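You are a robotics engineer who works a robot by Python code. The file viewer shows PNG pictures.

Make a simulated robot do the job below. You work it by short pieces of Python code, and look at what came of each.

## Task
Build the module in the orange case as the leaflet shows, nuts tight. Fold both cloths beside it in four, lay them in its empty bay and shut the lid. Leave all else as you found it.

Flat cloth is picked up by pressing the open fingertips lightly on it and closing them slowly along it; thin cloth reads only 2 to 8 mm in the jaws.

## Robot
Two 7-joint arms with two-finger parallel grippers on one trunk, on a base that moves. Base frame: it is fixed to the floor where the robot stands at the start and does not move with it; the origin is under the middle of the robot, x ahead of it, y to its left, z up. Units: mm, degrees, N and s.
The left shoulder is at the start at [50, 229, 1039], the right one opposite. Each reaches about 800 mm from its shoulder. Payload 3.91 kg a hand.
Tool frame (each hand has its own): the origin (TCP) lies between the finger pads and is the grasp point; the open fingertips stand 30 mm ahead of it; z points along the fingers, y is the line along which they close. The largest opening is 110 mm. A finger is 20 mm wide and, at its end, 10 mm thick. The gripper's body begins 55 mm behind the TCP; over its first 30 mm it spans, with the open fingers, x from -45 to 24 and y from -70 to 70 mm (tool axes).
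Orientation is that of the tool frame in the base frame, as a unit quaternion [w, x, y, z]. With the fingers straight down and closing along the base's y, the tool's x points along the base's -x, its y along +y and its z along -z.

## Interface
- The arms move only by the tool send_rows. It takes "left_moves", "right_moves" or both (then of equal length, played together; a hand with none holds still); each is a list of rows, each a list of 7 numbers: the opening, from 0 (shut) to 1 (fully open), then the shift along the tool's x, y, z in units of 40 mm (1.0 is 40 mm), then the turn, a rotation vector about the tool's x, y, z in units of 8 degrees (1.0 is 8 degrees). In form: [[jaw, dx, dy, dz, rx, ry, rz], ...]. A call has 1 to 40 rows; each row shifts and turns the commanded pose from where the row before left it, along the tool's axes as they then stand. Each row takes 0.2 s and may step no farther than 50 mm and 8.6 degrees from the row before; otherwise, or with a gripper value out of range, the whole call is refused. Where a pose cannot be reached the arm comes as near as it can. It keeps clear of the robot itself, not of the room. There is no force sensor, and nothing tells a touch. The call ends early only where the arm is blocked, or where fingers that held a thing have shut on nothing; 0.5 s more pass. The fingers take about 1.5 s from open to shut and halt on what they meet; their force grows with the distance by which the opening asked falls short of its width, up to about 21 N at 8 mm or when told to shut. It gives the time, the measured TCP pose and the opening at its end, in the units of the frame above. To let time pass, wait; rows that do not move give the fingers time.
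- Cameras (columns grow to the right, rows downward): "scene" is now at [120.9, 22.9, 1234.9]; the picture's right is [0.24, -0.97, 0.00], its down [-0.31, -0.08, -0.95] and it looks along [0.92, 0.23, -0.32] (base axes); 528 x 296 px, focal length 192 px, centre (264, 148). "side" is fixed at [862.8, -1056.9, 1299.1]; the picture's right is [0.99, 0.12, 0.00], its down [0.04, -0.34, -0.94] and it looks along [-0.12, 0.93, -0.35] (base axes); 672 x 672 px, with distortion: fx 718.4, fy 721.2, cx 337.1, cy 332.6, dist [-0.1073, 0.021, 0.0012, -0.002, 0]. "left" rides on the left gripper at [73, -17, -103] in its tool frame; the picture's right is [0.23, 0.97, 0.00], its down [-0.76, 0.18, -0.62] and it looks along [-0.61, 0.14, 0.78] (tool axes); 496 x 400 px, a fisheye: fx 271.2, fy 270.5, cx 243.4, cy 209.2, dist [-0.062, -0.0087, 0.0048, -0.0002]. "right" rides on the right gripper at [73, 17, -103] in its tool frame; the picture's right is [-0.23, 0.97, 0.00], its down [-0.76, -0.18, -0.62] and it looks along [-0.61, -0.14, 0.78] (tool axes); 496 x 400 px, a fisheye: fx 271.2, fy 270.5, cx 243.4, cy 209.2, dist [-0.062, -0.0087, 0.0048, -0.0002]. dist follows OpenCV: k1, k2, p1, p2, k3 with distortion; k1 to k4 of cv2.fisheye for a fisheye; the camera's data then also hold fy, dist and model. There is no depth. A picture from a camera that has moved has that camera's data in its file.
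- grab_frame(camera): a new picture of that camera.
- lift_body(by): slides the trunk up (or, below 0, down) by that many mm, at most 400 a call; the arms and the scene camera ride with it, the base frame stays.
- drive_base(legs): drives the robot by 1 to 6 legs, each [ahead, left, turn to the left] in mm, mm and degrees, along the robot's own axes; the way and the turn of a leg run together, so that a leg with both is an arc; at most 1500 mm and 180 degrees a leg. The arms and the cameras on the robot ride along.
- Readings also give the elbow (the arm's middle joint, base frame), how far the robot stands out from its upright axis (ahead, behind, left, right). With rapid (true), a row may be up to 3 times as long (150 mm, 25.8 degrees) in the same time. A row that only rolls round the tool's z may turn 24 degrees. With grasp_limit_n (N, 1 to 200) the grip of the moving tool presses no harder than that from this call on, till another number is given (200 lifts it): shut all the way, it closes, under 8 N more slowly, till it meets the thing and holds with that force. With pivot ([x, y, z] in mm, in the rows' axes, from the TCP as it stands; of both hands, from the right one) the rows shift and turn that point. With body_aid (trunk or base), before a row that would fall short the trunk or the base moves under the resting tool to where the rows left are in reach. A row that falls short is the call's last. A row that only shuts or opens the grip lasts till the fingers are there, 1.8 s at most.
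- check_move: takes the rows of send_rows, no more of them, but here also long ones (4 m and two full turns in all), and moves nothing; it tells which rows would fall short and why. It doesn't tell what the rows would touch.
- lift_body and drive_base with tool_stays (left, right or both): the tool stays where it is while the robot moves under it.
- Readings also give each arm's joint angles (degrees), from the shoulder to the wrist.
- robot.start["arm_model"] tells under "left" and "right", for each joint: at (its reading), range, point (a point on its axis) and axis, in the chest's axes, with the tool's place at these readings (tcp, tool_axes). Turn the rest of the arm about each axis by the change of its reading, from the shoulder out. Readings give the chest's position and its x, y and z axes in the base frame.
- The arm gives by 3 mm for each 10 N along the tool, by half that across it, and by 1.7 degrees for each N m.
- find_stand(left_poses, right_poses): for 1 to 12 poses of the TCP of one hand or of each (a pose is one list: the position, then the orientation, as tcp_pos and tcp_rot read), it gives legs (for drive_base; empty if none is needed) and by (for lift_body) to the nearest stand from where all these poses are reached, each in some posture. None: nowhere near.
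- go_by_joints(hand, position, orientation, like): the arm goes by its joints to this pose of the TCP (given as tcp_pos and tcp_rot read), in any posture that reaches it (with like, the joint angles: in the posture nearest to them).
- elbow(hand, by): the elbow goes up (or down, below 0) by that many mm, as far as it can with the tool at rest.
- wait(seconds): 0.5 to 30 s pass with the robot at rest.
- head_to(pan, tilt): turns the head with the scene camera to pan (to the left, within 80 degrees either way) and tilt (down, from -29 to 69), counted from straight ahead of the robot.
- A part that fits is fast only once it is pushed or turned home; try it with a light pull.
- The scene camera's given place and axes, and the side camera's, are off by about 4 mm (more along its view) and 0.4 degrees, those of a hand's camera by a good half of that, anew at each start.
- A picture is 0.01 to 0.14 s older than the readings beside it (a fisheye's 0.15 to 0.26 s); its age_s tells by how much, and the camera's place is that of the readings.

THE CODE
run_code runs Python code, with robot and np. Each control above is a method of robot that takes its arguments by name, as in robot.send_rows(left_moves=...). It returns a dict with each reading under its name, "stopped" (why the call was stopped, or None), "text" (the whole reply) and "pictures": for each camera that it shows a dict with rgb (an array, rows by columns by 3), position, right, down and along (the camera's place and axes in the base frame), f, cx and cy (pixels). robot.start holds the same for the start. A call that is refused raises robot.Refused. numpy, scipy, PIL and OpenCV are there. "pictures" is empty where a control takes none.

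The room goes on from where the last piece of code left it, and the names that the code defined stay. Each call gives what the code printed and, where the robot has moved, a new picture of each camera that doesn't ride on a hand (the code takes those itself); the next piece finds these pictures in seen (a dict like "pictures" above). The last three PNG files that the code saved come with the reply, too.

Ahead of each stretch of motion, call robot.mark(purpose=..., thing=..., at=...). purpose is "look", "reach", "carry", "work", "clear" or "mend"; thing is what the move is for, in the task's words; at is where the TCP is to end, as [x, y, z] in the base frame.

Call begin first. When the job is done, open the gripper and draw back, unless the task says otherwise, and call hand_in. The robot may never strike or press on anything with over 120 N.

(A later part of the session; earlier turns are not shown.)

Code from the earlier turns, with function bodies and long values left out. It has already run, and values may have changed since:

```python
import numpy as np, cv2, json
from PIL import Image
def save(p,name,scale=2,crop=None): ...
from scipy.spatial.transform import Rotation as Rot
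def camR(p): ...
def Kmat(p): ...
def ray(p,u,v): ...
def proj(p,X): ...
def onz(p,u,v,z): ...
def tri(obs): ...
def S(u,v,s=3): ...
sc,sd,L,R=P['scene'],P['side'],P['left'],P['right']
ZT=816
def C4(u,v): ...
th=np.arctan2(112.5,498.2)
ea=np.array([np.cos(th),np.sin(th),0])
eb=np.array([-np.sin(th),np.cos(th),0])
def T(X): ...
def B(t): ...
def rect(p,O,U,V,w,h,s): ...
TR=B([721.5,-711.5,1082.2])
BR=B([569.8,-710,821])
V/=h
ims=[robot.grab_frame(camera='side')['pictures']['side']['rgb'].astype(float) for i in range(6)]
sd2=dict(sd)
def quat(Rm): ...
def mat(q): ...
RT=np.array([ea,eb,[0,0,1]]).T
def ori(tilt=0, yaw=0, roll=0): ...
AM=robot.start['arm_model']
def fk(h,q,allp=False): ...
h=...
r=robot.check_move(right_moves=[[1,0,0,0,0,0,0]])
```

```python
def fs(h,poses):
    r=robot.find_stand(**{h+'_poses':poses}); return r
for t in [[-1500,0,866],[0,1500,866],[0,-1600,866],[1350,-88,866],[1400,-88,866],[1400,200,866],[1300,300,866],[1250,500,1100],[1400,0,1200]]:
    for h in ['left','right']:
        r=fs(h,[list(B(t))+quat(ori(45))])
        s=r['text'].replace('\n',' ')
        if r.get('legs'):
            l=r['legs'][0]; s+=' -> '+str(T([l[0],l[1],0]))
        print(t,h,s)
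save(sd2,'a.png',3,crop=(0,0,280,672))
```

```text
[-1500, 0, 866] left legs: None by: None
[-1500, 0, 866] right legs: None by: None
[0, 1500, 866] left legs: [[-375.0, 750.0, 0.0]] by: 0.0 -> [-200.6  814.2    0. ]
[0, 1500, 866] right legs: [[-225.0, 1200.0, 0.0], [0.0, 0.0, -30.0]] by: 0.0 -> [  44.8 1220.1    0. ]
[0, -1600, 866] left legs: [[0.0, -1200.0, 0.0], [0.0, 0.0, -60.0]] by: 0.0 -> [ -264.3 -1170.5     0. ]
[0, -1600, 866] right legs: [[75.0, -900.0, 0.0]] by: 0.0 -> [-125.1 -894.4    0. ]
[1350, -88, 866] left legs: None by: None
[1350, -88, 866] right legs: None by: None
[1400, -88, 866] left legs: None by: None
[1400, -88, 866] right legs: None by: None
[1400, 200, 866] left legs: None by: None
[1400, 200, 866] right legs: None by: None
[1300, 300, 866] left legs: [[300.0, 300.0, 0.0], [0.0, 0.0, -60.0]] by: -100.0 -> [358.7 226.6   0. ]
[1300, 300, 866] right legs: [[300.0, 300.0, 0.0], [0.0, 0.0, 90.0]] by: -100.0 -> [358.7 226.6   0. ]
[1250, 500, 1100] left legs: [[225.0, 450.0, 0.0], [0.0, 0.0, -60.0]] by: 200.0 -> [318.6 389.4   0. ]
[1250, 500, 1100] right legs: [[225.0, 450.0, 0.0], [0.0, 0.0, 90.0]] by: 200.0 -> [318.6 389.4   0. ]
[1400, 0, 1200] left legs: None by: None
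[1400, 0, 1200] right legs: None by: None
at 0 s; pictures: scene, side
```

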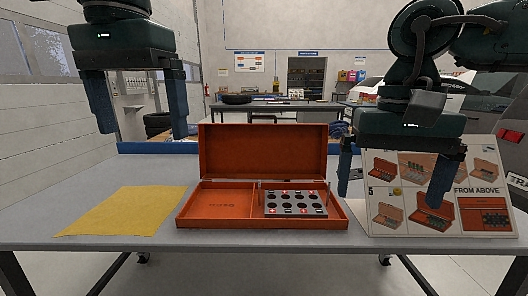

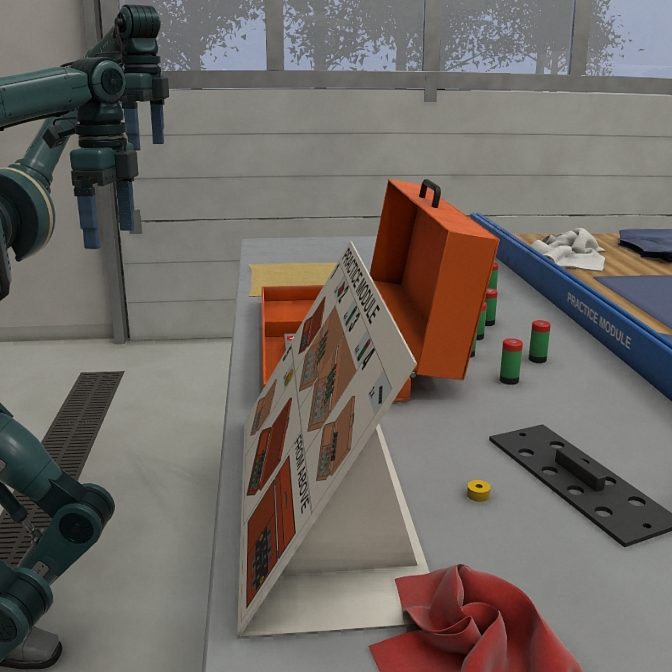

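```python
import itertools
_n=itertools.count()
def show(p,scale=2,crop=None,pts=None,tag='v',grid=False,gain=1.0):
    im=p['rgb'] if isinstance(p,dict) else p
    x0,y0=(crop[0],crop[1]) if crop else (0,0)
    if crop: im=im[crop[1]:crop[3],crop[0]:crop[2]]
    if gain!=1: im=(255*(im/255.)**(1/gain)).astype(np.uint8)
    im=cv2.resize(im,None,fx=scale,fy=scale,interpolation=cv2.INTER_CUBIC).copy()
    if grid:
        st=grid if grid is not True else 20
        for u in range((x0//st+1)*st,x0+int(im.shape[1]/scale),st):
            x=int((u-x0+.5)*scale); cv2.line(im,(x,0),(x,8),(0,255,255),1); cv2.putText(im,str(u),(x-12,22),0,0.4,(0,255,255),1)
        for v in range((y0//st+1)*st,y0+int(im.shape[0]/scale),st):
            y=int((v-y0+.5)*scale); cv2.line(im,(0,y),(8,y),(0,255,255),1); cv2.putText(im,str(v),(10,y+4),0,0.4,(0,255,255),1)
    if pts is not None:
        for u,v in np.atleast_2d(pts):
            if np.isfinite(u) and abs(u)<5000 and abs(v)<5000: cv2.circle(im,(int(round((u-x0+.5)*scale-.5)),int(round((v-y0+.5)*scale-.5))),2,(0,255,0),-1)
    Image.fromarray(im).save(f'{tag}{next(_n)}.png')
def grab(c,n=1):
    ps=[robot.grab_frame(camera=c)['pictures'][c] for i in range(n)]
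    p=dict(ps[-1]); p['rgb']=np.mean([q['rgb'].astype(float) for q in ps],0).round().astype(np.uint8); return p
def CP(crop,s): return lambda u,v:(crop[0]+(u+.5)/s-.5,crop[1]+(v+.5)/s-.5)
def onb(p,u,v,b):
    o,d=ray(p,u,v); return T(o+d*(b-o@eb)/(d@eb))
for n,uv in dict(rimtop=(913,283),backtop=(1118,318),backbot=(975,880),rimbot=(790,860),hinge=(772,858)).items(): print(n,onb(sd,*C4(*uv),-239))
for n,uv,b in [('h near base',(860,188),-35),('h near top',(872,108),-35),('h far base',(806,150),65),('h far top',(826,76),65)]: print(n,onb(sd,*C4(*uv),b))
sc0=grab('scene',4); L0=grab('left',4); R0=grab('right',4)
show(sc0,10,(240,170,360,235)); show(L0,10,(100,170,200,250)); show(R0,10,(255,170,395,255))
```

```text
rimtop [ 864.3 -239.  1083.1]
backtop [ 940.9 -239.  1069.2]
backbot [ 901.  -239.   850.7]
rimbot [ 828.1 -239.   862.3]
hinge [ 821.1 -239.   863.5]
h near base [ 892.3  -35.  1079.4]
h near top [ 896.1  -35.  1113.1]
h far base [ 890.3   65.  1078.6]
h far top [ 898.3   65.  1112.1]
at 0 s; pictures: v0.png, v1.png, v2.png
```

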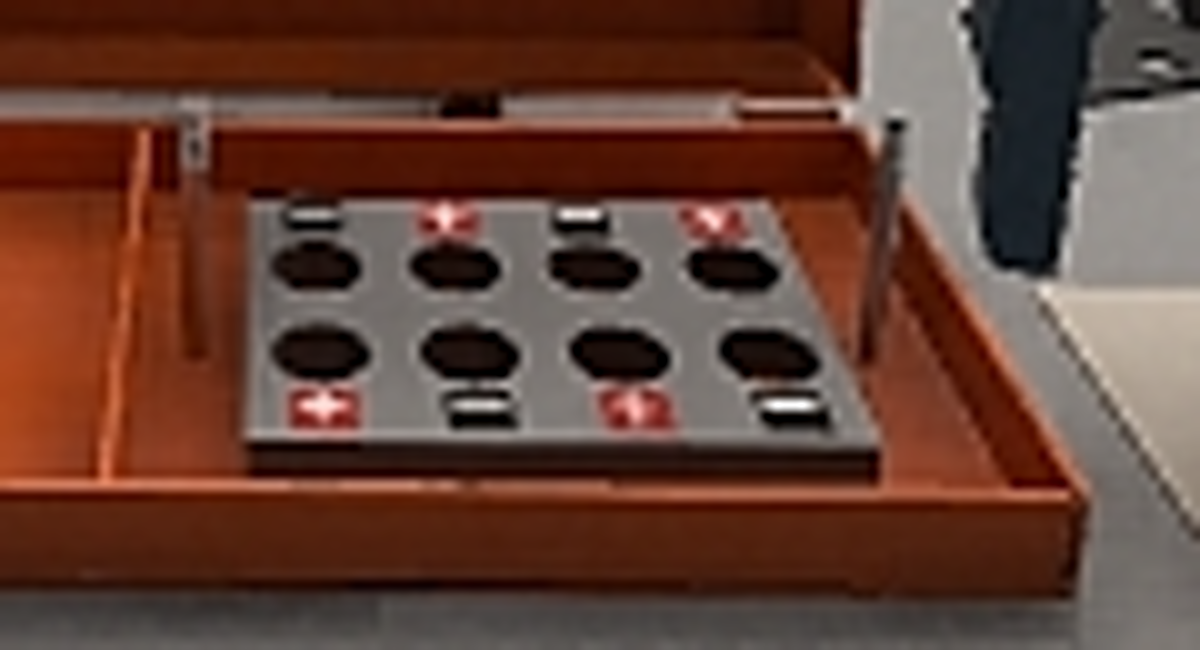

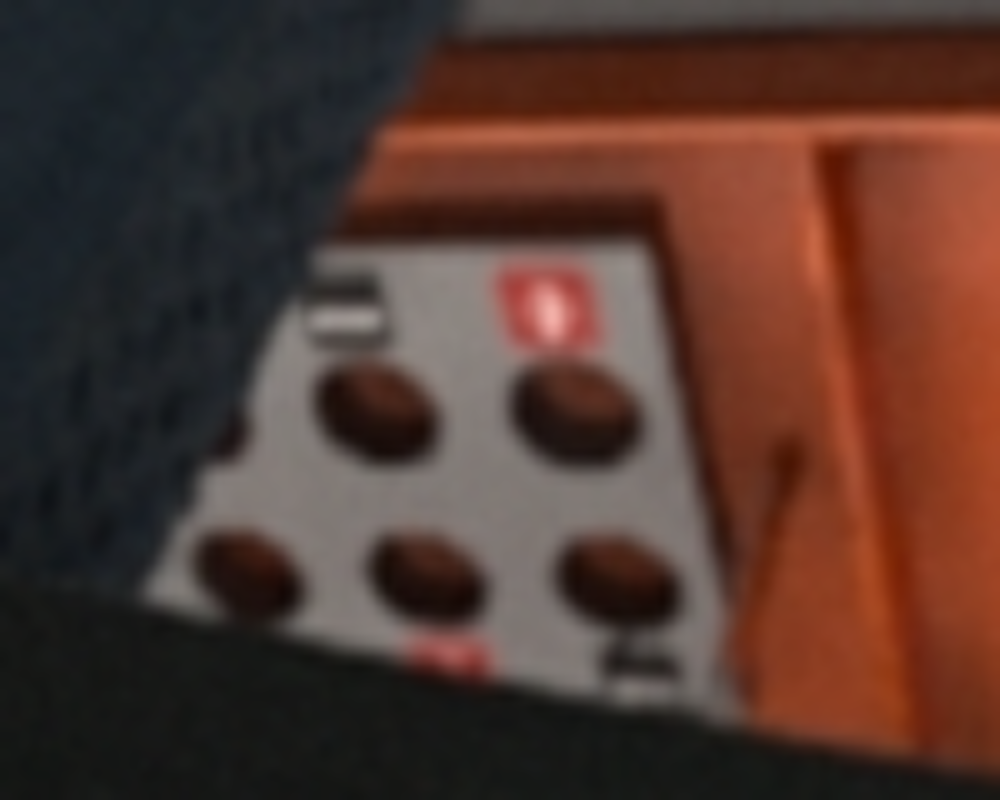

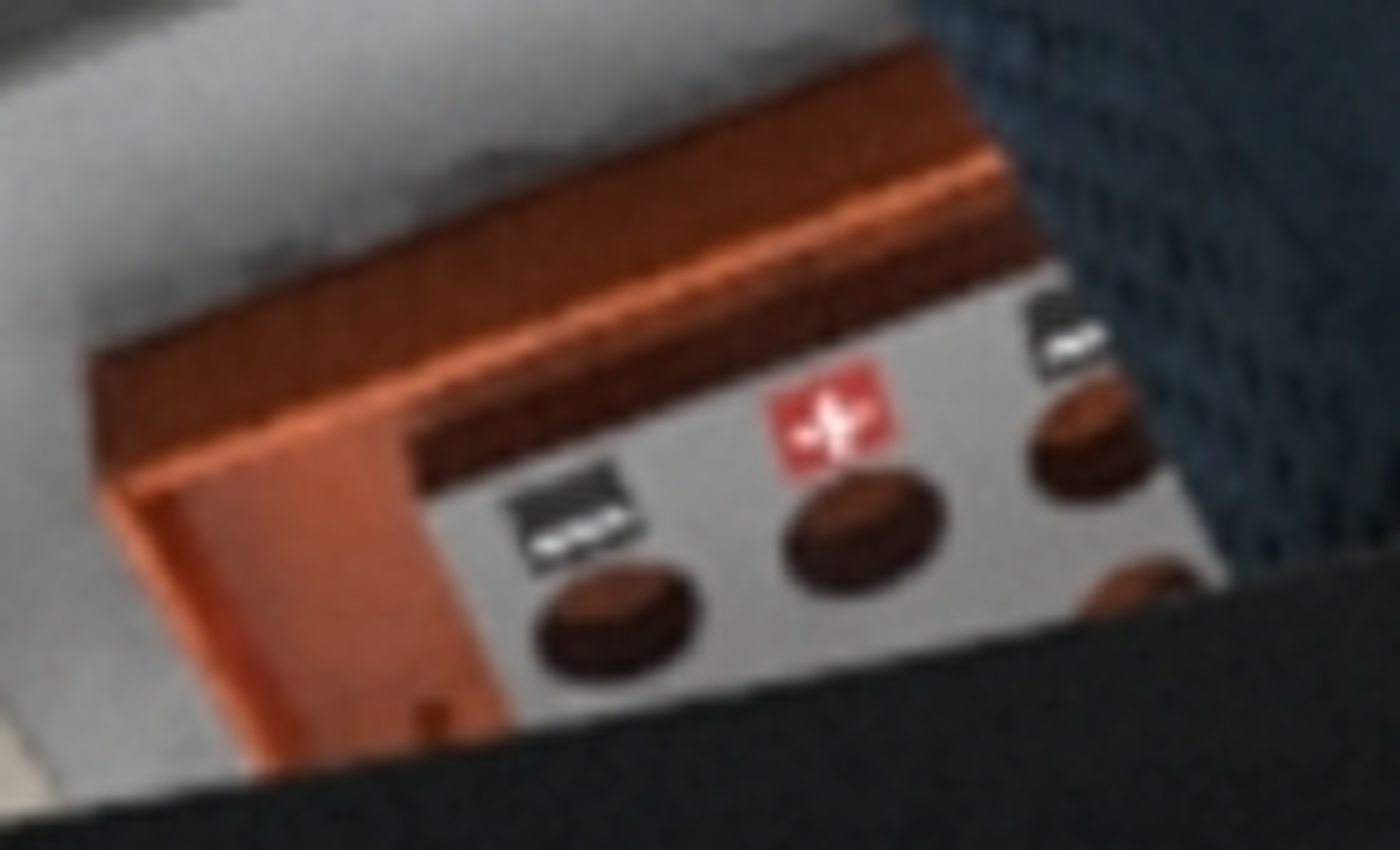

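```python
cs=CP((240,170),10); cl=CP((100,170),10); cr=CP((255,170),10)
def TT(o): X,e=tri(o); return T(X),e
print('F1',TT([(sc0,*cs(320,352)),(L0,*cl(575,412))]))
print('F2',TT([(sc0,*cs(470,353)),(L0,*cl(377,412))]))
print('F3',TT([(sc0,*cs(620,353)),(R0,*cr(864,531))]))
print('F4',TT([(sc0,*cs(770,354)),(R0,*cr(617,622))]))
print('B1',TT([(sc0,*cs(316,266)),(L0,*cl(618,581))]))
for z in [840]:
  for n,uv in dict(F1=(320,352),F2=(470,353),F3=(620,353),F4=(770,354),B1=(316,266),B2=(455,267),B3=(594,268),B4=(733,269),c1=(246,440),c2=(878,447),c3=(770,200),c4=(250,200),e1=(270,352),e2=(370,352)).items(): print(n,T(onz(sc0,*cs(*uv),z)))
for n,uv in dict(s1=(197,355),s2=(868,360)).items():
    X=T(onz(sc0,*cs(*uv),820)); print(n,X)
def ona(p,u,v,a):
    o,d=ray(p,u,v); return T(o+d*(a-o@ea)/(d@ea))
print(ona(sc0,*cs(194,112),703),ona(sc0,*cs(897,122),703))
for n,uv in dict(c1t=(1171,728),c1l=(1131,730),c1r=(1211,730)).items(): print(n,onb(sd,*C4(*uv),-171))
```

```text
F1 (array([674.2, -19.2, 848.1]), [3.5, 3.5])
F2 (array([675.5, -69.5, 847.5]), [3.4, 3.4])
F3 (array([ 665.9, -119.1,  847.5]), [4.6, 4.6])
F4 (array([ 664.2, -168.3,  849.3]), [4.7, 4.7])
B1 (array([725.3, -18.6, 848.5]), [3.7, 3.7])
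F1 [681.  -17.1 840. ]
F2 [681.6 -68.2 840. ]
F3 [ 682.7 -119.2  840. ]
F4 [ 683.4 -170.2  840. ]
B1 [733.3 -16.4 840. ]
B2 [733.8 -67.3 840. ]
B3 [ 734.3 -118.1  840. ]
B4 [ 734.8 -168.8  840. ]
c1 [634.   7. 840.]
c2 [ 635.1 -192.8  840. ]
c3 [ 783.2 -193.5  840. ]
c4 [778.5   8.7 840. ]
e1 [680.6  -0.1 840. ]
e2 [681.4 -34.2 840. ]
s1 [706.4  26.2 820. ]
s2 [ 709.  -212.6  820. ]
[703.   26.2 919.2] [ 703.  -210.3  918.4]
c1t [ 999.5 -171.   883.3]
c1l [ 982.5 -171.   883.1]
c1r [1016.6 -171.   881.8]
at 0 s; pictures: none, as the robot has not moved
```

```python
from scipy.optimize import least_squares
LO=np.array([r[0] for r in AM['left']['range']]); HI=np.array([r[1] for r in AM['left']['range']])
def rx(t): c,s=np.cos(t),np.sin(t); return np.array([[1,0,0],[0,c,-s],[0,s,c]])
def ry(t): c,s=np.cos(t),np.sin(t); return np.array([[c,0,s],[0,1,0],[-s,0,c]])
def rz(t): c,s=np.cos(t),np.sin(t); return np.array([[c,-s,0],[s,c,0],[0,0,1]])
def FK(h,q):
    # chest frame; returns tcp, R, joint points, joint axes
    s=1 if h=='left' else -1; q=np.radians(q)
    Sh=np.array([50,229.*s,0]); R1=ry(-q[0]); R2=R1@rx(s*q[1]); R3=R2@rz(s*q[2])
    E=Sh+R3@np.array([20,0,-310.]); R4=R3@ry(-q[3]); W=E+R4@np.array([-20,0,-300.])
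    R5=R4@rz(s*q[4]); R6=R5@ry(-q[5]); R7=R6@rz(s*q[6]); p=W+R7@np.array([0,0,-190.])
    ax=np.array([[0,-1,0],R1[:,0]*s,R2[:,2]*s,-R3[:,1],R4[:,2]*s,-R5[:,1],R6[:,2]*s])
    return p,R7@np.diag([-1.,1,-1]),np.array([Sh,Sh,Sh,E,W,W,W]),ax
for h in ['left','right']: print(FK(h,AM[h]['at'])[0],AM[h]['tcp'])
def rv(Rm): return cv2.Rodrigues(np.ascontiguousarray(Rm,dtype=float))[0].ravel()
def ex(v): return cv2.Rodrigues(np.array(v,dtype=float))[0]
def Jac(h,q):
    p,Rm,pts,ax=FK(h,q); return np.vstack([np.cross(ax,p-pts).T,ax.T*200]),p,Rm
# obstacles in table frame: (centre, R, half)
def box(lo,hi): lo=np.array(lo,float); hi=np.array(hi,float); return ((lo+hi)/2,np.eye(3),(hi-lo)/2)
Rl=ry(np.radians(10)); Rlf=ry(np.radians(30.2))
OBS=dict(table=box([533,-950,780],[1230,912,816]),board=box([1228,-950,816],[1250,912,910]),
 case=box([588,-242,816],[824,271,856]),
 lid=(np.array([883.6,15,966.3]),Rl,np.array([39,257,113.])),
 handle=(np.array([895,15,1096]),Rl,np.array([8,58,20.])),
 leaf=(np.array([645.6,-490,951.6]),Rlf,np.array([4,222,152.])))
def sdist(X,keys=None):
    X=np.atleast_2d(X); out={}
    for k,(c,Rm,hf) in OBS.items():
        if keys and k not in keys: continue
        d=np.abs((X-c)@Rm)-hf; out[k]=np.linalg.norm(np.maximum(d,0),axis=1)+np.minimum(d.max(1),0)
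    return out
HP=np.array([[x,y,z] for x in(-48,24) for y in(-70,-35,0,35,70) for z in(-55,-85,-120)]+[[x,y,z] for x in(60,97) for y in(-38,38) for z in(-88,-140)],float)
def armpts(h,q,cp,cR):
    p,Rm,pts,ax=FK(h,q); Sh,E,W=pts[0],pts[3],pts[4]
    X=[Sh+(E-Sh)*t for t in np.linspace(0,1,6)]+[E+(W-E)*t for t in np.linspace(.1,1,10)]+[W+(p-W)*t for t in(.15,.3)]+[W+ax[5]*25,W-ax[5]*25]
    r=[86,65,55,55,55,55]+[48]*5+[43]*5+[42,42]+[36,36]
    X=np.vstack([X,p+HP@Rm.T]); r=np.r_[r,np.zeros(len(HP))]
    return X@cR.T+cp,r
def clear(h,q,cp,cR,det=False):
    X,r=armpts(h,q,cp,cR); d=sdist(X); m={k:(v-r).min() for k,v in d.items()}
    k=min(m,key=m.get)
    return (m[k],k,int((d[k]-r).argmin())) if det else m[k]
def ik(h,p,Rm,q0,it=60):
    q=np.array(q0,float)
    for i in range(it):
        J,pp,RR=Jac(h,q); e=np.r_[p-pp,rv(Rm@RR.T)*200]
        n=np.linalg.norm(e)
        if n<0.05: break
        if n>80: e*=80/n
        free=np.ones(7)
        for k in range(2):
            Jf=J*free; dq=np.degrees(Jf.T@np.linalg.solve(Jf@Jf.T+25*np.eye(6),e))
            bad=((q+dq<LO)&(dq<0))|((q+dq>HI)&(dq>0))
            if not bad.any(): break
            free[bad]=0
        q=np.clip(q+dq,LO,HI)
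    return q,n
def oriT(tilt=0,yaw=0,roll=0): return RT.T@ori(tilt,yaw,roll)
def selfm(h,p,Rm,q0,step=6,n=40):
    q,e=ik(h,p,Rm,q0)
    if e>0.5: return []
    out=[q]
    for sg in(1,-1):
        qq=q.copy(); prev=None
        for i in range(n):
            nv=np.linalg.svd(Jac(h,qq)[0])[2][-1]
            if prev is None: nv=nv*np.sign(nv[2]+1e-9)*sg
            elif nv@prev<0: nv=-nv
            prev=nv; q2=qq+nv*step
            if (q2<LO).any() or (q2>HI).any(): break
            qq,e=ik(h,p,Rm,q2,8)
            if e>0.5: break
            out.append(qq) if sg>0 else out.insert(0,qq)
    return out
def best(h,pT,RTo,stand,q0):
    a,b,hd,z=stand; cR=rz(np.radians(hd)); cp=np.array([a,b,z])
    qs=selfm(h,cR.T@(np.array(pT)-cp),cR.T@RTo,q0,step=12,n=20)
    if not qs: return None
    sc_=[min(clear(h,q,cp,cR),60)+0.3*min(np.minimum(q-LO,HI-q).min(),30) for q in qs]
    q=qs[int(np.argmax(sc_))]; return q,clear(h,q,cp,cR,True),FK(h,q)[2][3]@cR.T+cp
cells=[(1000,-171),(1080,-88),(1047,111),(1002,36),(958,-50)]
qL=[60,90,-20,70,0,40,0]
for stand in [(360,0,-60,1283),(360,0,-60,1200),(360,0,-75,1240)]:
    print(stand)
    for c in cells:
        for t in [0,-15,-30]:
            r=best('left',[c[0],c[1],885],oriT(t,0,180),stand,qL)
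            print('  ',c,t,None if r is None else (r[0].round(),round(r[1][0]),r[1][1:],r[2].round()))
```

```text
[332.9 247.9 158.6] [332.9, 247.9, 158.6]
[404.1 -92.8  57.5] [404.1, -92.8, 57.5]
(360, 0, -60, 1283)
   (1000, -171) 0 None
   (1000, -171) -15 None
   (1000, -171) -30 None
   (1080, -88) 0 None
   (1080, -88) -15 None
   (1080, -88) -30 None
   (1047, 111) 0 (array([-35.,  98., -22.,  75., -58.,  39.,  30.]), 42, ('lid', 13), array([ 868.,  195., 1301.]))
   (1047, 111) -15 (array([  68.,   83., -117.,   56.,  -54.,   64.,   19.]), 52, ('lid', 10), array([ 871.,  184., 1255.]))
   (1047, 111) -30 (array([  53.,   66., -111.,   21.,  -38.,   89.,    3.]), 20, ('handle', 7), array([ 877.,  114., 1192.]))
   (1002, 36) 0 (array([-60., 124., -20.,  87., -18.,  20.,  19.]), 15, ('lid', 14), array([ 887.,   69., 1351.]))
   (1002, 36) -15 None
   (1002, 36) -30 (array([  69.,   74., -117.,   52.,  -46.,   77.,   23.]), 34, ('handle', 9), array([ 884.,  136., 1236.]))
   (958, -50) 0 None
   (958, -50) -15 None
   (958, -50) -30 (array([  90.,   27.,  147.,   64., -132.,  -71.,  169.]), 20, ('handle', 10), array([ 850.,  -88., 1268.]))
(360, 0, -60, 1200)
   (1000, -171) 0 (array([-62., 146.,  -5.,  78., -19.,  37.,  42.]), 6, ('lid', 19), array([ 852.,  -45., 1304.]))
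   (1000, -171) -15 None
   (1000, -171) -30 None
   (1080, -88) 0 (array([-64., 131.,  -1.,  65., -26.,  46.,  32.]), 47, ('handle', 10), array([ 882.,   25., 1271.]))
   (1080, -88) -15 None
   (1080, -88) -30 None
   (1047, 111) 0 (array([-31., 119., -42.,  83., -22.,  34.,  10.]), 43, ('lid', 13), array([ 865.,  136., 1313.]))
   (1047, 111) -15 (array([-40., 112., -28.,  67., -24.,  59.,   9.]), 60, ('lid', 11), array([ 877.,  144., 1271.]))
   (1047, 111) -30 (array([  96.,   79., -144.,   44.,  -44.,   89.,   12.]), 29, ('lid', 9), array([ 881.,  159., 1191.]))
   (1002, 36) 0 (array([-36., 128., -34.,  96., -27.,  27.,  26.]), 12, ('lid', 14), array([ 862.,   93., 1335.]))
   (1002, 36) -15 (array([-44., 123., -26.,  82., -18.,  49.,  16.]), 44, ('lid', 13), array([ 875.,   95., 1305.]))
   (1002, 36) -30 (array([-62., 125., -19.,  65.,  -3.,  71.,   5.]), 43, ('handle', 9), array([ 887.,   62., 1263.]))
   (958, -50) 0 (array([-33., 113.,  -9., 102., -75.,  44.,  71.]), -33, ('lid', 19), array([ 872.,  144., 1288.]))
   (958, -50) -15 (array([-44., 111.,   1.,  90., -54.,  56.,  51.]), 5, ('lid', 20), array([ 880.,  138., 1265.]))
   (958, -50) -30 (array([-59., 124.,  -3.,  75., -18.,  65.,  25.]), 22, ('lid', 20), array([ 886.,   64., 1272.]))
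(360, 0, -75, 1240)
   (1000, -171) 0 (array([-57., 133., -24.,  86.,  -4.,  26.,  27.]), 11, ('lid', 14), array([ 866., -104., 1336.]))
   (1000, -171) -15 (array([-59., 113.,  -0.,  71., -31.,  52.,  38.]), 45, ('lid', 13), array([ 899.,  -25., 1285.]))
   (1000, -171) -30 None
   (1080, -88) 0 (array([-40., 106., -21.,  70., -43.,  42.,  37.]), 59, ('handle', 10), array([ 901.,   28., 1287.]))
   (1080, -88) -15 None
   (1080, -88) -30 None
   (1047, 111) 0 (array([-28., 112., -72.,  80.,  23.,  31., -28.]), 49, ('lid', 13), array([ 892.,   38., 1322.]))
   (1047, 111) -15 (array([  46.,  104., -111.,   63.,  -36.,   59.,    7.]), 61, ('lid', 11), array([ 878.,  134., 1274.]))
   (1047, 111) -30 (array([  35.,   90., -112.,   39.,  -19.,   82.,   -4.]), 34, ('handle', 7), array([ 895.,   86., 1219.]))
   (1002, 36) 0 (array([-23., 117., -64.,  95.,  -2.,  19.,  -2.]), 15, ('lid', 14), array([ 883.,   31., 1351.]))
   (1002, 36) -15 (array([-35., 114., -56.,  81.,   3.,  43.,  -5.]), 49, ('lid', 20), array([ 893.,   17., 1324.]))
   (1002, 36) -30 (array([-35., 103., -46.,  64., -11.,  67.,   3.]), 54, ('handle', 9), array([ 900.,   49., 1277.]))
   (958, -50) 0 (array([-37., 125., -45., 105.,  -8.,  13.,  16.]), -26, ('lid', 15), array([ 876.,  -29., 1364.]))
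   (958, -50) -15 (array([ 55., 104., -98.,  92., -66.,  56.,  50.]), 5, ('lid', 20), array([ 878.,  134., 1269.]))
   (958, -50) -30 (array([-22., 102., -40.,  78., -29.,  62.,  25.]), 22, ('lid', 20), array([ 898.,   58., 1284.]))
at 0 s; pictures: none, as the robot has not moved
```

```python
ST=dict(robot.start)
def upd(r,quiet=False):
    global ST
    ST=dict(ST); ST.update({k:v for k,v in r.items() if k!='pictures'})
    if r.get('stopped'): print('STOPPED:',r['stopped']); print(r['text'])
    return r
def pose(h): return T(ST[h+'_tcp_pos']),RT.T@mat(ST[h+'_tcp_rot'])
def chest(): return T(ST['chest position']),RT.T@rz(np.radians(ST['robot x, y, heading'][2]))
def stat(hs=('left','right')):
    cp,cR=chest(); print('t',ST['clock'],'chest',cp,'hd',round(np.degrees(np.arctan2(cR[1,0],cR[0,0])),1),'out',ST['stands out'])
    for h in hs:
        p,Rm=pose(h); q=ST[h+'_joint angles']; c=clear(h,q,cp,cR,True)
        print(h,p,'w',ST[h+'_width'],'z',np.round(Rm[:,2]*100),'x',np.round(Rm[:,0]*100),'q',np.round(q),'elb',T(ST[h+'_elbow']).round(),'clr',round(c[0]),c[1:])
def mark(purpose,thing,at): robot.mark(purpose=purpose,thing=thing,at=[float(x) for x in B(at)])
mark('reach','cells of the module',[1000,0,1200])
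upd(robot.lift_body(by=200)); stat()
```

```text
t 3.0 chest [   0.     0.1 1239.1] hd -12.5 out [450.0, 300.0, 500.0, 420.0]
left [ 379.4  168.4 1397.4] w 110.0 z [   1.    0. -100.] x [-98.  22.  -1.] q [ -14.  138.   53.   93.  -38.  110. -138.] elb [ 209.  388. 1471.] clr 520 ('table', 0)
right [ 373.8 -179.4 1295.7] w 110.0 z [  -1.   -0. -100.] x [-97.  22.   1.] q [ 134.   26. -103.   92.  -50.   97. -117.] elb [ 175. -397. 1436.] clr 406 ('leaf', 26)
at 3 s; pictures: scene, side
```

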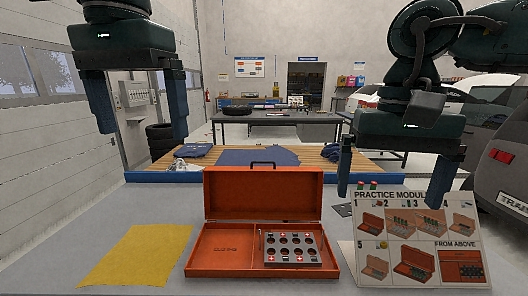

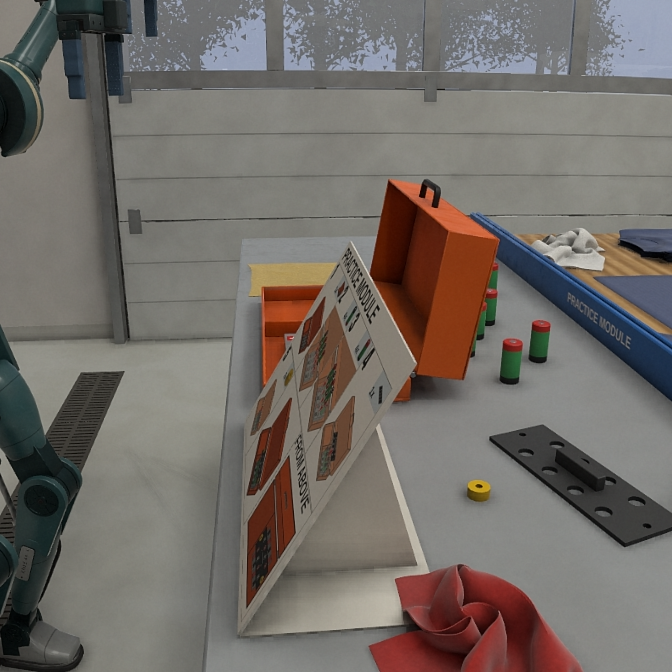

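```python
sc1=grab('scene',4); sd1=grab('side',2)
show(sc1,8,(320,160,500,296),grid=10); show(sd1,3,(0,280,260,672),grid=20,gain=1.5)
for n,uv,y in [('kneeR',(42,497),-150),('kneeL front',(82,478),90),('thighR front',(18,368),-90),('thighL front',(3,328),90),('toe',(84,650),90)]:
    o,d=ray(sd,*uv); print(n,o+d*(y-o[1])/d[1])
```

```text
kneeR [ 270.9 -150.   658.2]
kneeL front [210.   90.  542.2]
thighR front [228.9 -90.  855.9]
thighL front [ 93.3  90.  853. ]
toe [145.8  90.   85.7]
at 3 s; pictures: v3.png, v4.png
```

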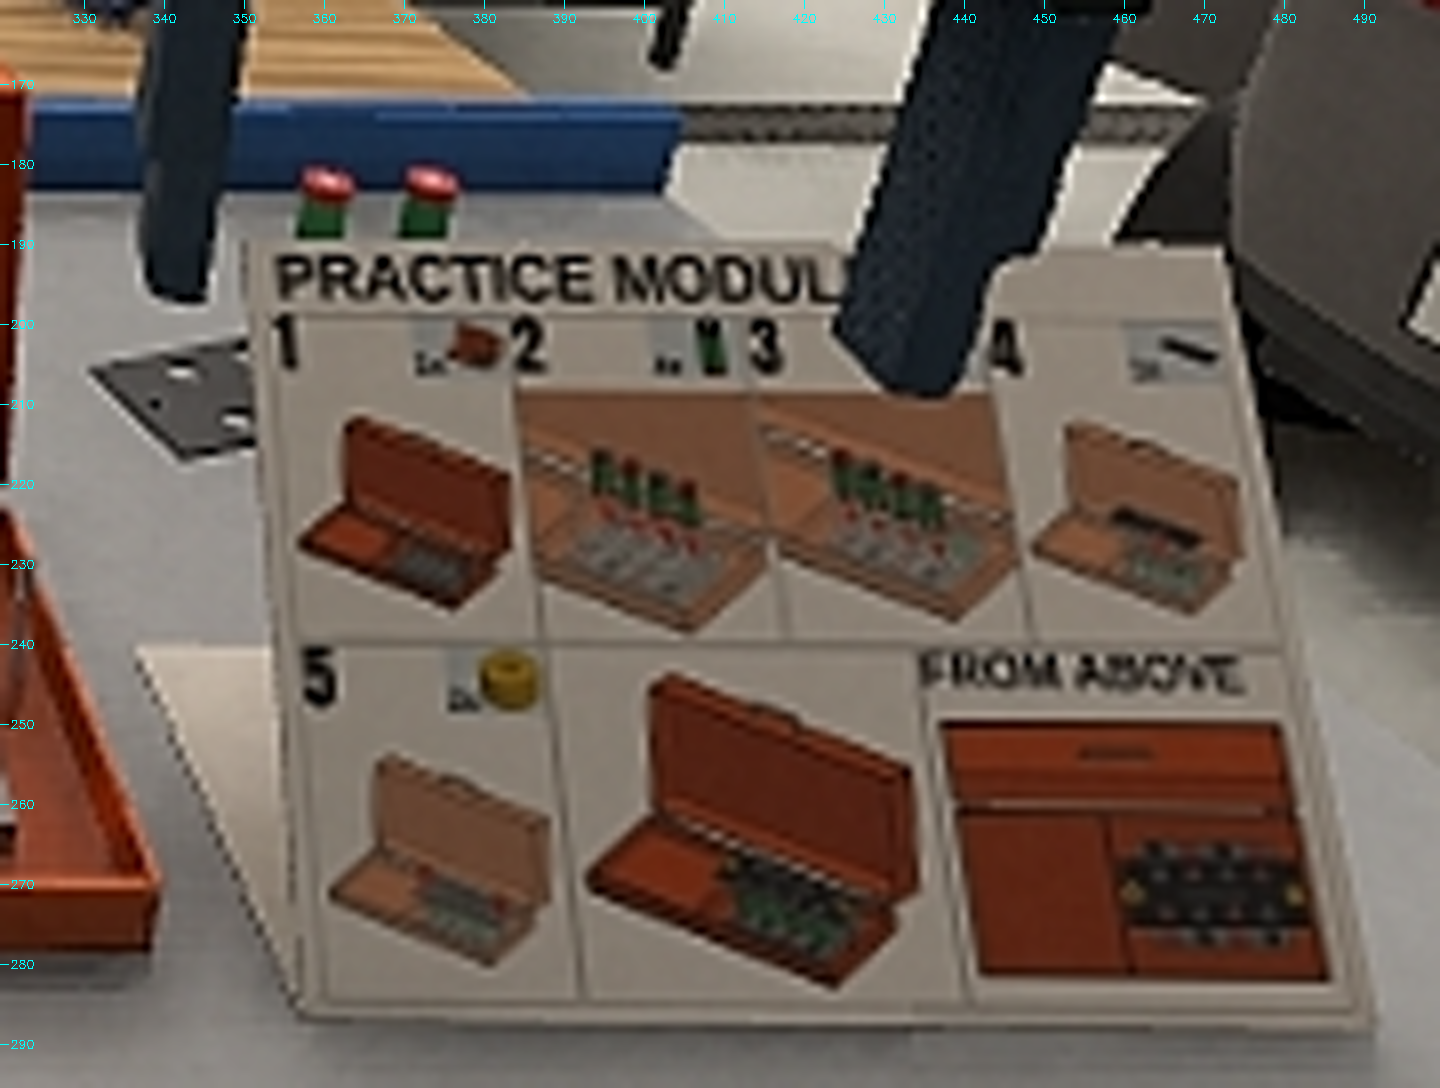

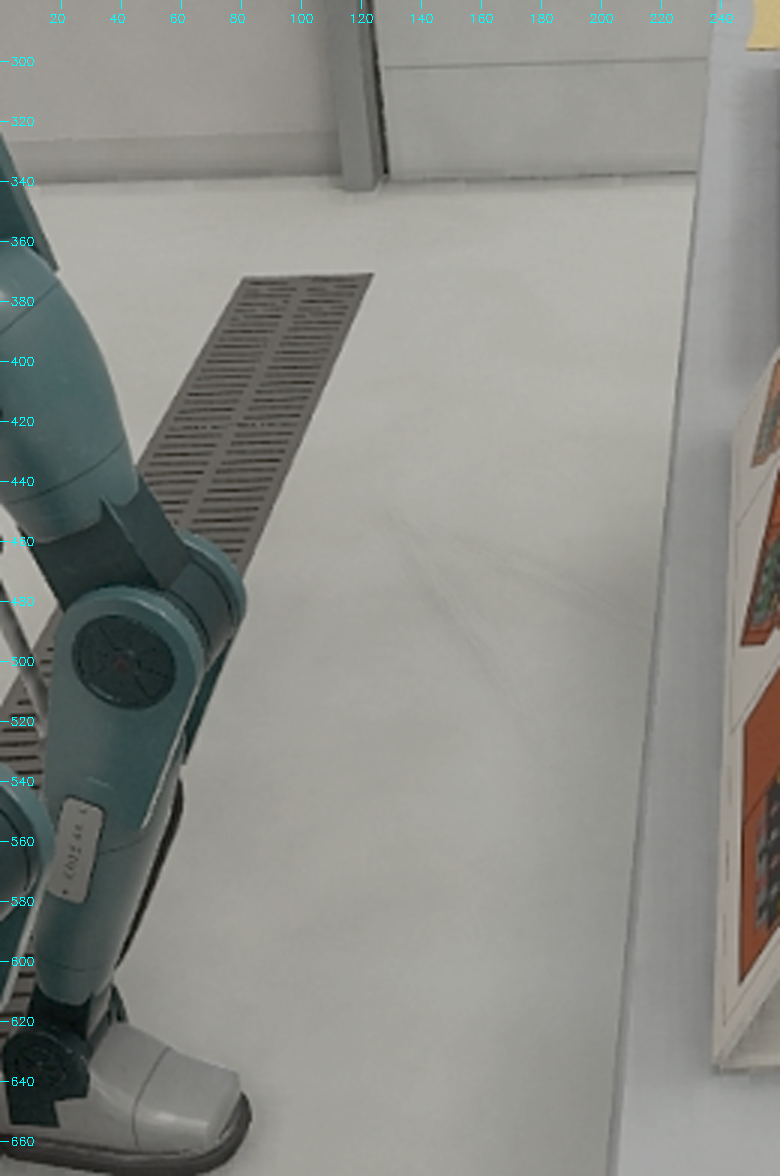

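```python
for uv in [(360.3,182.3),(373.3,182.3)]: print(T(onz(sc1,*uv,882)))
print('plate',T(onz(sc1,330.5,206,820)),T(onz(sc1,342.5,217,820)),'board R',T(onz(sc1,402,183.5,816)),'stand L',T(onz(sc1,336.5,240.5,818)),T(onz(sc1,357,286.5,818)))
res=set()
for b in range(-400,500,75):
    for a in [1230,1270,1310,1350]:
        r=robot.find_stand(left_poses=[list(B([a,b,1239]))+quat(ori(90))])
        if r.get('legs'):
            l=r['legs'][0]; hd=r['legs'][1][2] if len(r['legs'])>1 else 0
            t=T([l[0],l[1],0]); res.add((r['by'],hd,round(t[0]),round(t[1])))
for x in sorted(res): print(x)
```

```text
[1132.7 -543.   882. ]
[1134.4 -618.8  882. ]
plate [ 987.2 -333.3  820. ] [ 900.8 -364.7  820. ] board R [1243.6 -869.3  816. ] stand L [ 755.6 -288.2  818. ] [ 567.2 -290.7  818. ]
(0.0, -60.0, 309, 7)
(0.0, -60.0, 316, -302)
(0.0, -60.0, 319, 389)
(0.0, -60.0, 326, 80)
(0.0, -30.0, 326, 80)
at 3 s; pictures: scene, side
```

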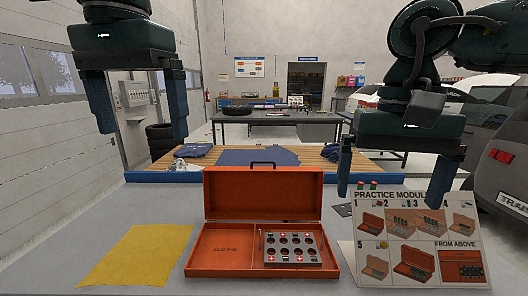

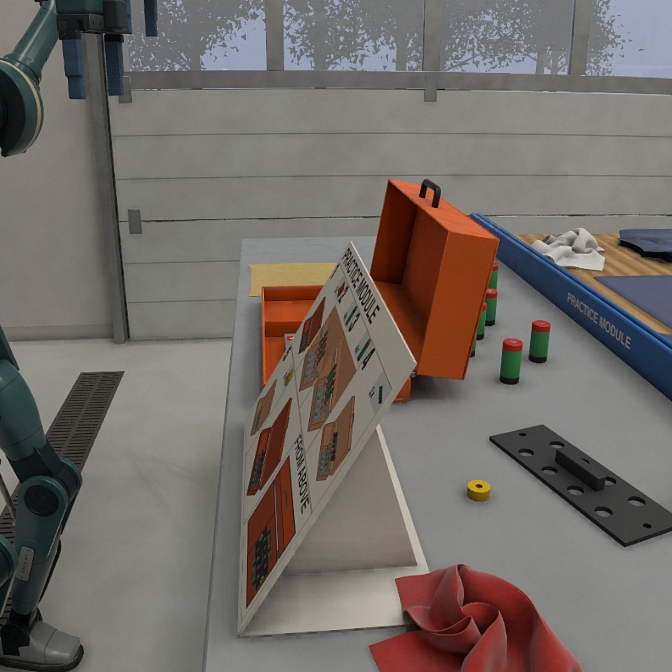

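```python
print('c6',T(onz(sd,*C4(1088,420),882)), 'c3',T(onz(sd,*C4(1080,524),882)),'c2',T(onz(sd,*C4(1285,654),882)))
qL=[-40,115,-30,80,-20,40,15]
tasks=[((1000,-171),-12),((1080,-88),0),((1047,111),0),((1002,36),-15),((958,-50),-30),((1095,290),0),((728,-18),0),((678,-168),0)]
for stand in [(326,0,-75,1240),(326,50,-75,1240),(326,0,-88,1240),(326,50,-88,1240),(326,20,-82,1200),(326,20,-82,1280)]:
    print(stand)
    for c,t in tasks:
        r=best('left',[c[0],c[1],890],oriT(t,0,180),stand,qL)
        print('  ',c,t,None if r is None else (r[0].round(),round(r[1][0]),r[1][1:],r[2].round()))
```

```text
c6 [1113.1  309.6  882. ] c3 [1048.  113.  882.] c2 [1080.9  -84.9  882. ]
(326, 0, -75, 1240)
   (1000, -171) -12 (array([-64., 118.,  -4.,  64., -20.,  52.,  30.]), 35, ('lid', 13), array([ 861.,  -51., 1286.]))
   (1080, -88) 0 (array([-64., 118., -22.,  58.,  -1.,  44.,  11.]), 48, ('handle', 10), array([ 863.,  -45., 1283.]))
   (1047, 111) 0 (array([-32., 109., -68.,  70.,  18.,  38., -23.]), 44, ('lid', 13), array([ 862.,   40., 1306.]))
   (1002, 36) -15 (array([-32., 109., -54.,  71.,  -4.,  50.,  -0.]), 43, ('handle', 10), array([ 863.,   33., 1308.]))
   (958, -50) -30 (array([-31.,  99., -28.,  67., -31.,  69.,  24.]), 21, ('lid', 20), array([ 866.,   56., 1265.]))
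   (1095, 290) 0 None
   (728, -18) 0 (array([-48., 130., -40., 143., -11., -27.,  24.]), 21, ('lid', 56), array([ 837.,  -71., 1355.]))
   (678, -168) 0 (array([-58., 138.,   2., 136.,  50., -30.,  -7.]), 31, ('leaf', 32), array([ 812., -136., 1347.]))
(326, 50, -75, 1240)
   (1000, -171) -12 None
   (1080, -88) 0 None
   (1047, 111) 0 (array([-32., 111., -60.,  73.,   6.,  35.,  -9.]), 45, ('lid', 13), array([ 861.,   82., 1314.]))
   (1002, 36) -15 (array([-33., 109., -43.,  71., -15.,  51.,  12.]), 42, ('handle', 10), array([ 863.,   81., 1304.]))
   (958, -50) -30 (array([-58., 105.,  -3.,  64., -24.,  69.,  25.]), 21, ('lid', 20), array([ 870.,   63., 1264.]))
   (1095, 290) 0 (array([-37.,  85., -78.,  26.,  27.,  63., -29.]), 29, ('lid', 10), array([ 851.,  163., 1201.]))
   (728, -18) 0 (array([-54., 140., -28., 140.,  -7., -23.,  35.]), 21, ('lid', 56), array([ 809.,  -77., 1363.]))
   (678, -168) 0 (array([  87.,   70., -123.,  128., -115.,   63.,  140.]), 31, ('leaf', 32), array([ 867.,   17., 1223.]))
(326, 0, -88, 1240)
   (1000, -171) -12 (array([-35., 108., -43.,  69., -11.,  49.,  20.]), 36, ('lid', 13), array([ 857.,  -91., 1301.]))
   (1080, -88) 0 (array([-39., 106., -56.,  60.,   8.,  43.,   1.]), 55, ('handle', 10), array([ 861.,  -82., 1286.]))
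   (1047, 111) 0 (array([   4.,  101., -121.,   64.,   39.,   45.,  -38.]), 34, ('handle', 10), array([ 864.,  -18., 1280.]))
   (1002, 36) -15 (array([  15.,  106., -110.,   68.,    3.,   52.,  -10.]), 40, ('handle', 10), array([ 859.,   -8., 1301.]))
   (958, -50) -30 (array([-28., 104., -68.,  67.,   8.,  66.,  -4.]), 21, ('lid', 20), array([ 863.,  -65., 1287.]))
   (1095, 290) 0 None
   (728, -18) 0 (array([-12., 116., -86., 142., -18., -28.,  16.]), 21, ('lid', 54), array([ 845.,  -59., 1354.]))
   (678, -168) 0 (array([  75.,  100., -123.,  142.,   50.,  -60.,  -40.]), 31, ('leaf', 32), array([ 863.,    7., 1239.]))
(326, 50, -88, 1240)
   (1000, -171) -12 (array([-38., 102., -24.,  63., -31.,  55.,  35.]), 34, ('lid', 13), array([ 863.,  -31., 1275.]))
   (1080, -88) 0 (array([-35., 103., -45.,  57., -14.,  45.,  17.]), 45, ('handle', 10), array([ 863.,  -26., 1279.]))
   (1047, 111) 0 (array([  19.,  107., -117.,   69.,   12.,   38.,  -19.]), 43, ('handle', 10), array([ 857.,   51., 1305.]))
   (1002, 36) -15 (array([ -0., 106., -92.,  70.,   2.,  51.,  -4.]), 42, ('handle', 10), array([ 860.,   19., 1305.]))
   (958, -50) -30 (array([-34., 105., -55.,  66.,   3.,  66.,   5.]), 21, ('lid', 20), array([ 862.,  -26., 1286.]))
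   (1095, 290) 0 None
   (728, -18) 0 (array([  91.,  141., -137.,  142.,   50.,  -64.,  -81.]), 21, ('lid', 56), array([ 755.,  246., 1221.]))
   (678, -168) 0 (array([-33.,  98., -12., 136.,  59., -55., -34.]), 31, ('leaf', 32), array([ 865.,  -19., 1262.]))
(326, 20, -82, 1200)
   (1000, -171) -12 (array([-34., 110., -24.,  69., -31.,  56.,  36.]), 33, ('lid', 13), array([ 861.,  -26., 1269.]))
   (1080, -88) 0 (array([-40., 114., -44.,  63.,  -5.,  45.,  13.]), 44, ('handle', 10), array([ 858.,  -39., 1277.]))
   (1047, 111) 0 (array([  20.,  114., -105.,   73.,  -10.,   40.,   -6.]), 40, ('handle', 10), array([ 842.,   85., 1299.]))
   (1002, 36) -15 (array([-10., 113., -79.,  75.,  -1.,  52.,  -3.]), 38, ('handle', 10), array([ 853.,   22., 1300.]))
   (958, -50) -30 (array([-23., 110., -56.,  72.,  -7.,  67.,  10.]), 21, ('lid', 20), array([ 860.,   -3., 1280.]))
   (1095, 290) 0 None
   (728, -18) 0 None
   (678, -168) 0 (array([-43., 142., -13., 141.,  50., -22.,  -3.]), 31, ('leaf', 32), array([ 778., -147., 1363.]))
(326, 20, -82, 1280)
   (1000, -171) -12 None
   (1080, -88) 0 None
   (1047, 111) 0 (array([-11.,  99., -90.,  64.,  19.,  37., -24.]), 46, ('lid', 13), array([ 867.,   40., 1310.]))
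   (1002, 36) -15 (array([-30., 101., -62.,  66.,   2.,  49.,  -5.]), 46, ('lid', 13), array([ 868.,   16., 1311.]))
   (958, -50) -30 (array([-34.,  94., -35.,  61., -23.,  66.,  17.]), 21, ('lid', 20), array([ 869.,   26., 1280.]))
   (1095, 290) 0 None
   (728, -18) 0 (array([  58.,  110., -128.,  137.,   34.,  -41.,  -48.]), 21, ('lid', 56), array([ 842.,  126., 1318.]))
   (678, -168) 0 (array([-66., 131.,   1., 131.,  39., -31.,   1.]), 31, ('leaf', 32), array([ 818., -157., 1346.]))
at 3 s; pictures: none, as the robot has not moved
```

```python
def leg_to(a,b,hd):
    x,y,h=ST['robot x, y, heading']; tg=B([a,b,0])[:2]; dth=(hd+np.degrees(th)-h+180)%360-180
    d=rz(-np.radians(h))[:2,:2]@(tg-[x,y]); w=np.radians(dth)
    if abs(w)>1e-3:
        M=np.array([[np.sin(w),-(1-np.cos(w))],[1-np.cos(w),np.sin(w)]])/w; d=np.linalg.solve(M,d)
    return [float(d[0]),float(d[1]),float(dth)]
l=leg_to(240,40,-73); print(l)
r=upd(robot.drive_base(legs=[l])); stat(); print(ST['robot x, y, heading'])
```

```text
[159.86428599405556, 200.63916428206937, -60.47529132764765]
t 6.1 chest [ 237.4   37.4 1239.1] hd -71.6 out [450.0, 300.0, 500.0, 420.0]
left [ 577.3 -200.3 1398.4] w 110.0 z [   0.   -1. -100.] x [-32.  95.  -1.] q [ -14.  138.   53.   93.  -38.  110. -138.] elb [ 677.   58. 1471.] clr 315 ('case', 0)
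right [ 276.6 -375.4 1296.9] w 110.0 z [  -0.    1. -100.] x [-31.  95.   1.] q [ 134.   26. -103.   91.  -50.   98. -117.] elb [ -12. -317. 1437.] clr 448 ('leaf', 32)
[226.0, 92.4, -58.9]
at 6 s; pictures: scene, side
```

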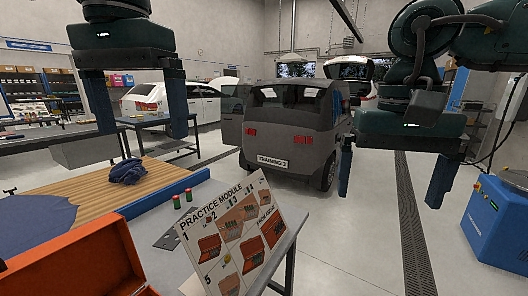

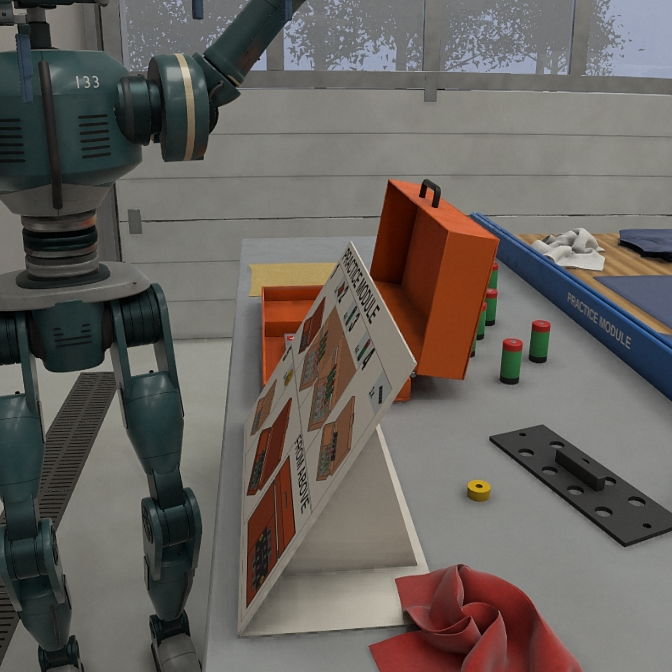

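```python
sd1=grab('side',2); sc2=grab('scene',3)
show(sd1,4,(100,260,280,560),grid=20,gain=1.4)
for uv,b in [((162,295),70),((167,330),60),((172,360),30),((180,385),10),((183,420),0),((196,505),-40),((201,530),-40)]: print(uv,onb(sd,*uv,b))
show(sc2,6,(120,150,330,296),grid=10)
print(T(onz(sc1,100,296,816)))
for uv in [(30,727),(30,750),(800,737),(800,757)]: print(ona(sc0,*S(*uv),535))
```

```text
(162, 295) [410.8  70.  905.7]
(167, 330) [416.   60.  840.4]
(172, 360) [424.9  30.  791.9]
(180, 385) [438.5  10.  749.7]
(183, 420) [439.9   0.  682.6]
(196, 505) [455.6 -40.  521.5]
(201, 530) [460.9 -40.  464. ]
[521.4 506.6 816. ]
[535.  724.8 807.4]
[535.  737.2 779.1]
[535.   -1.2 812.5]
[535.   -1.3 788.9]
at 6 s; pictures: v5.png, v6.png
```

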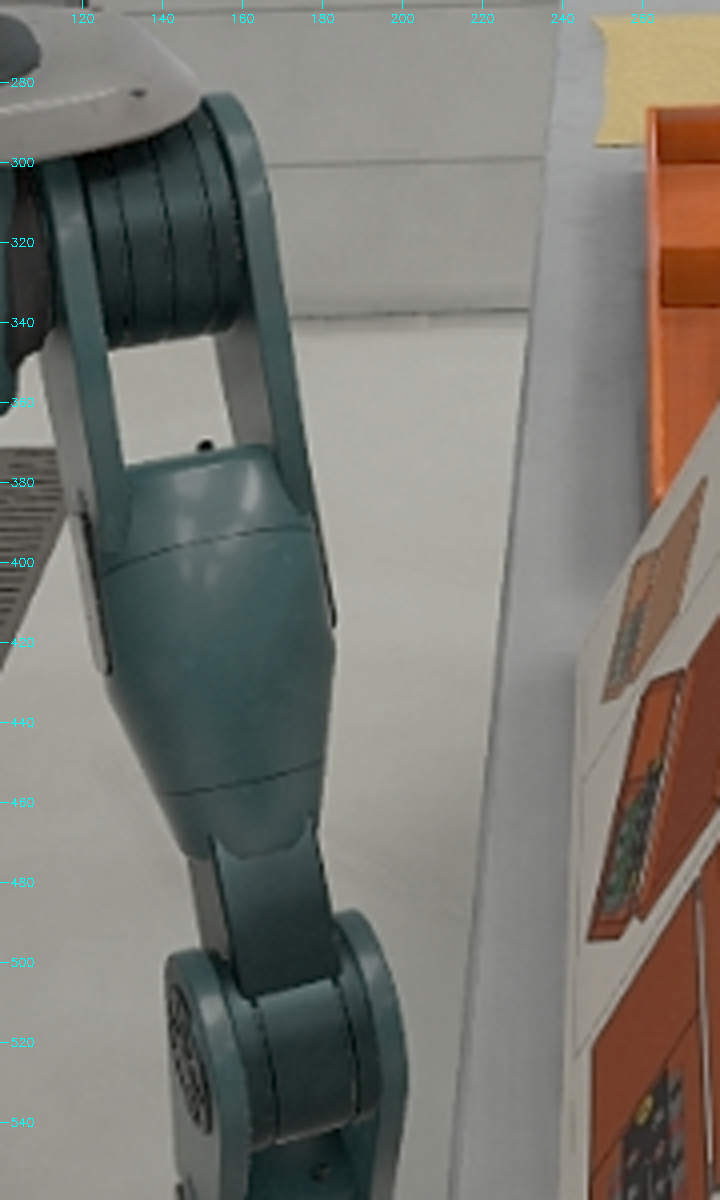

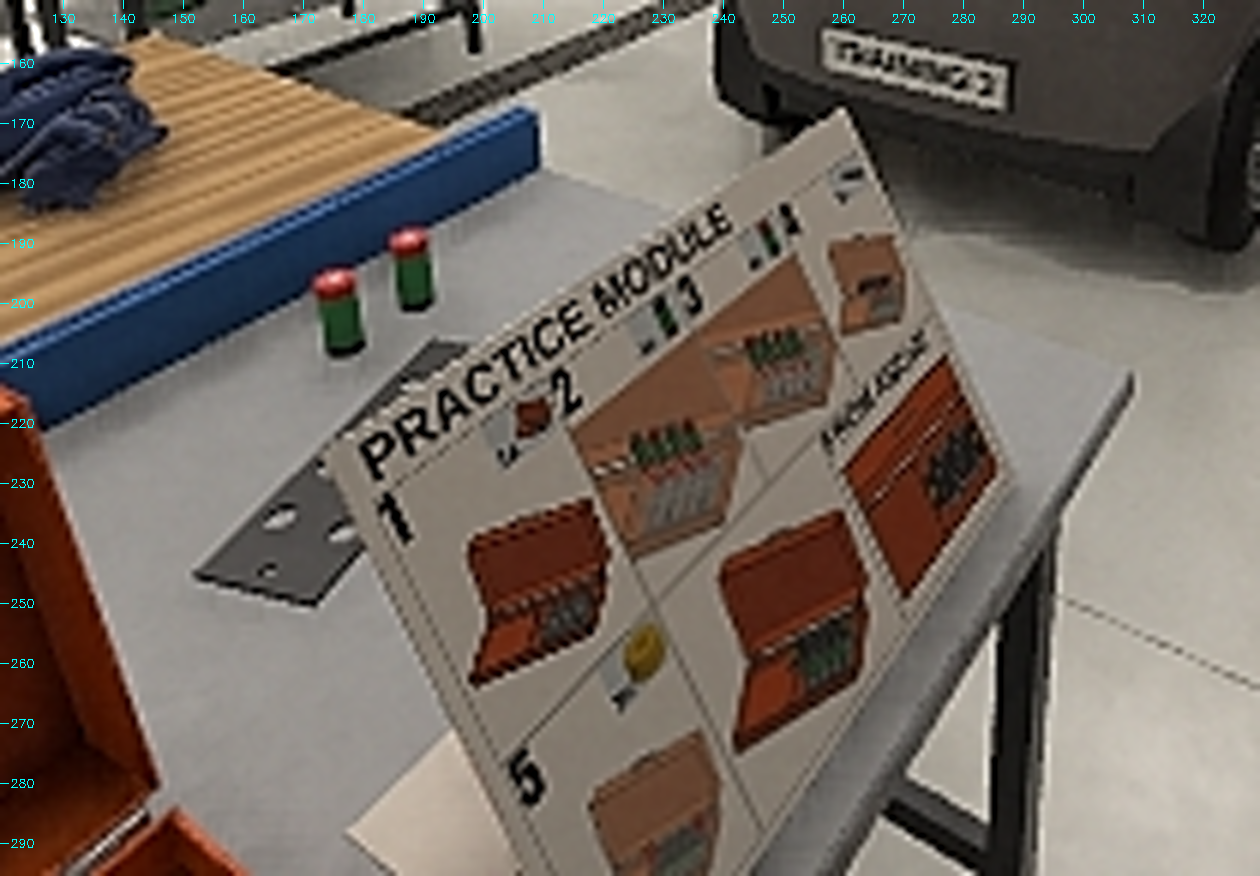

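```python
l=leg_to(321,35,-74); print(l)
r=upd(robot.drive_base(legs=[l])); stat(); print(ST['robot x, y, heading'])
mark('look','orange case',pose('left')[0])
upd(robot.head_to(pan=65,tilt=48))
L1=grab('left',3); show(L1,2)
```

```text
[28.812106421943927, 75.04085367943603, -2.375291327647659]
t 7.8 chest [ 314.2   31.5 1238.9] hd -73.7 out [450.0, 300.0, 500.0, 410.0]
left [ 644.2 -220.4 1397.9] w 110.0 z [   0.   -1. -100.] x [-28.  96.  -1.] q [ -14.  138.   53.   93.  -38.  110. -138.] elb [ 754.   35. 1471.] clr 266 ('lid', 0)
right [ 336.5 -382.7 1296.8] w 110.0 z [  -1.    1. -100.] x [-27.  96.   1.] q [ 134.   26. -103.   91.  -50.   98. -117.] elb [  49. -313. 1437.] clr 400 ('leaf', 32)
[299.0, 100.4, -61.0]
at 9 s; pictures: scene, side, v7.png
```

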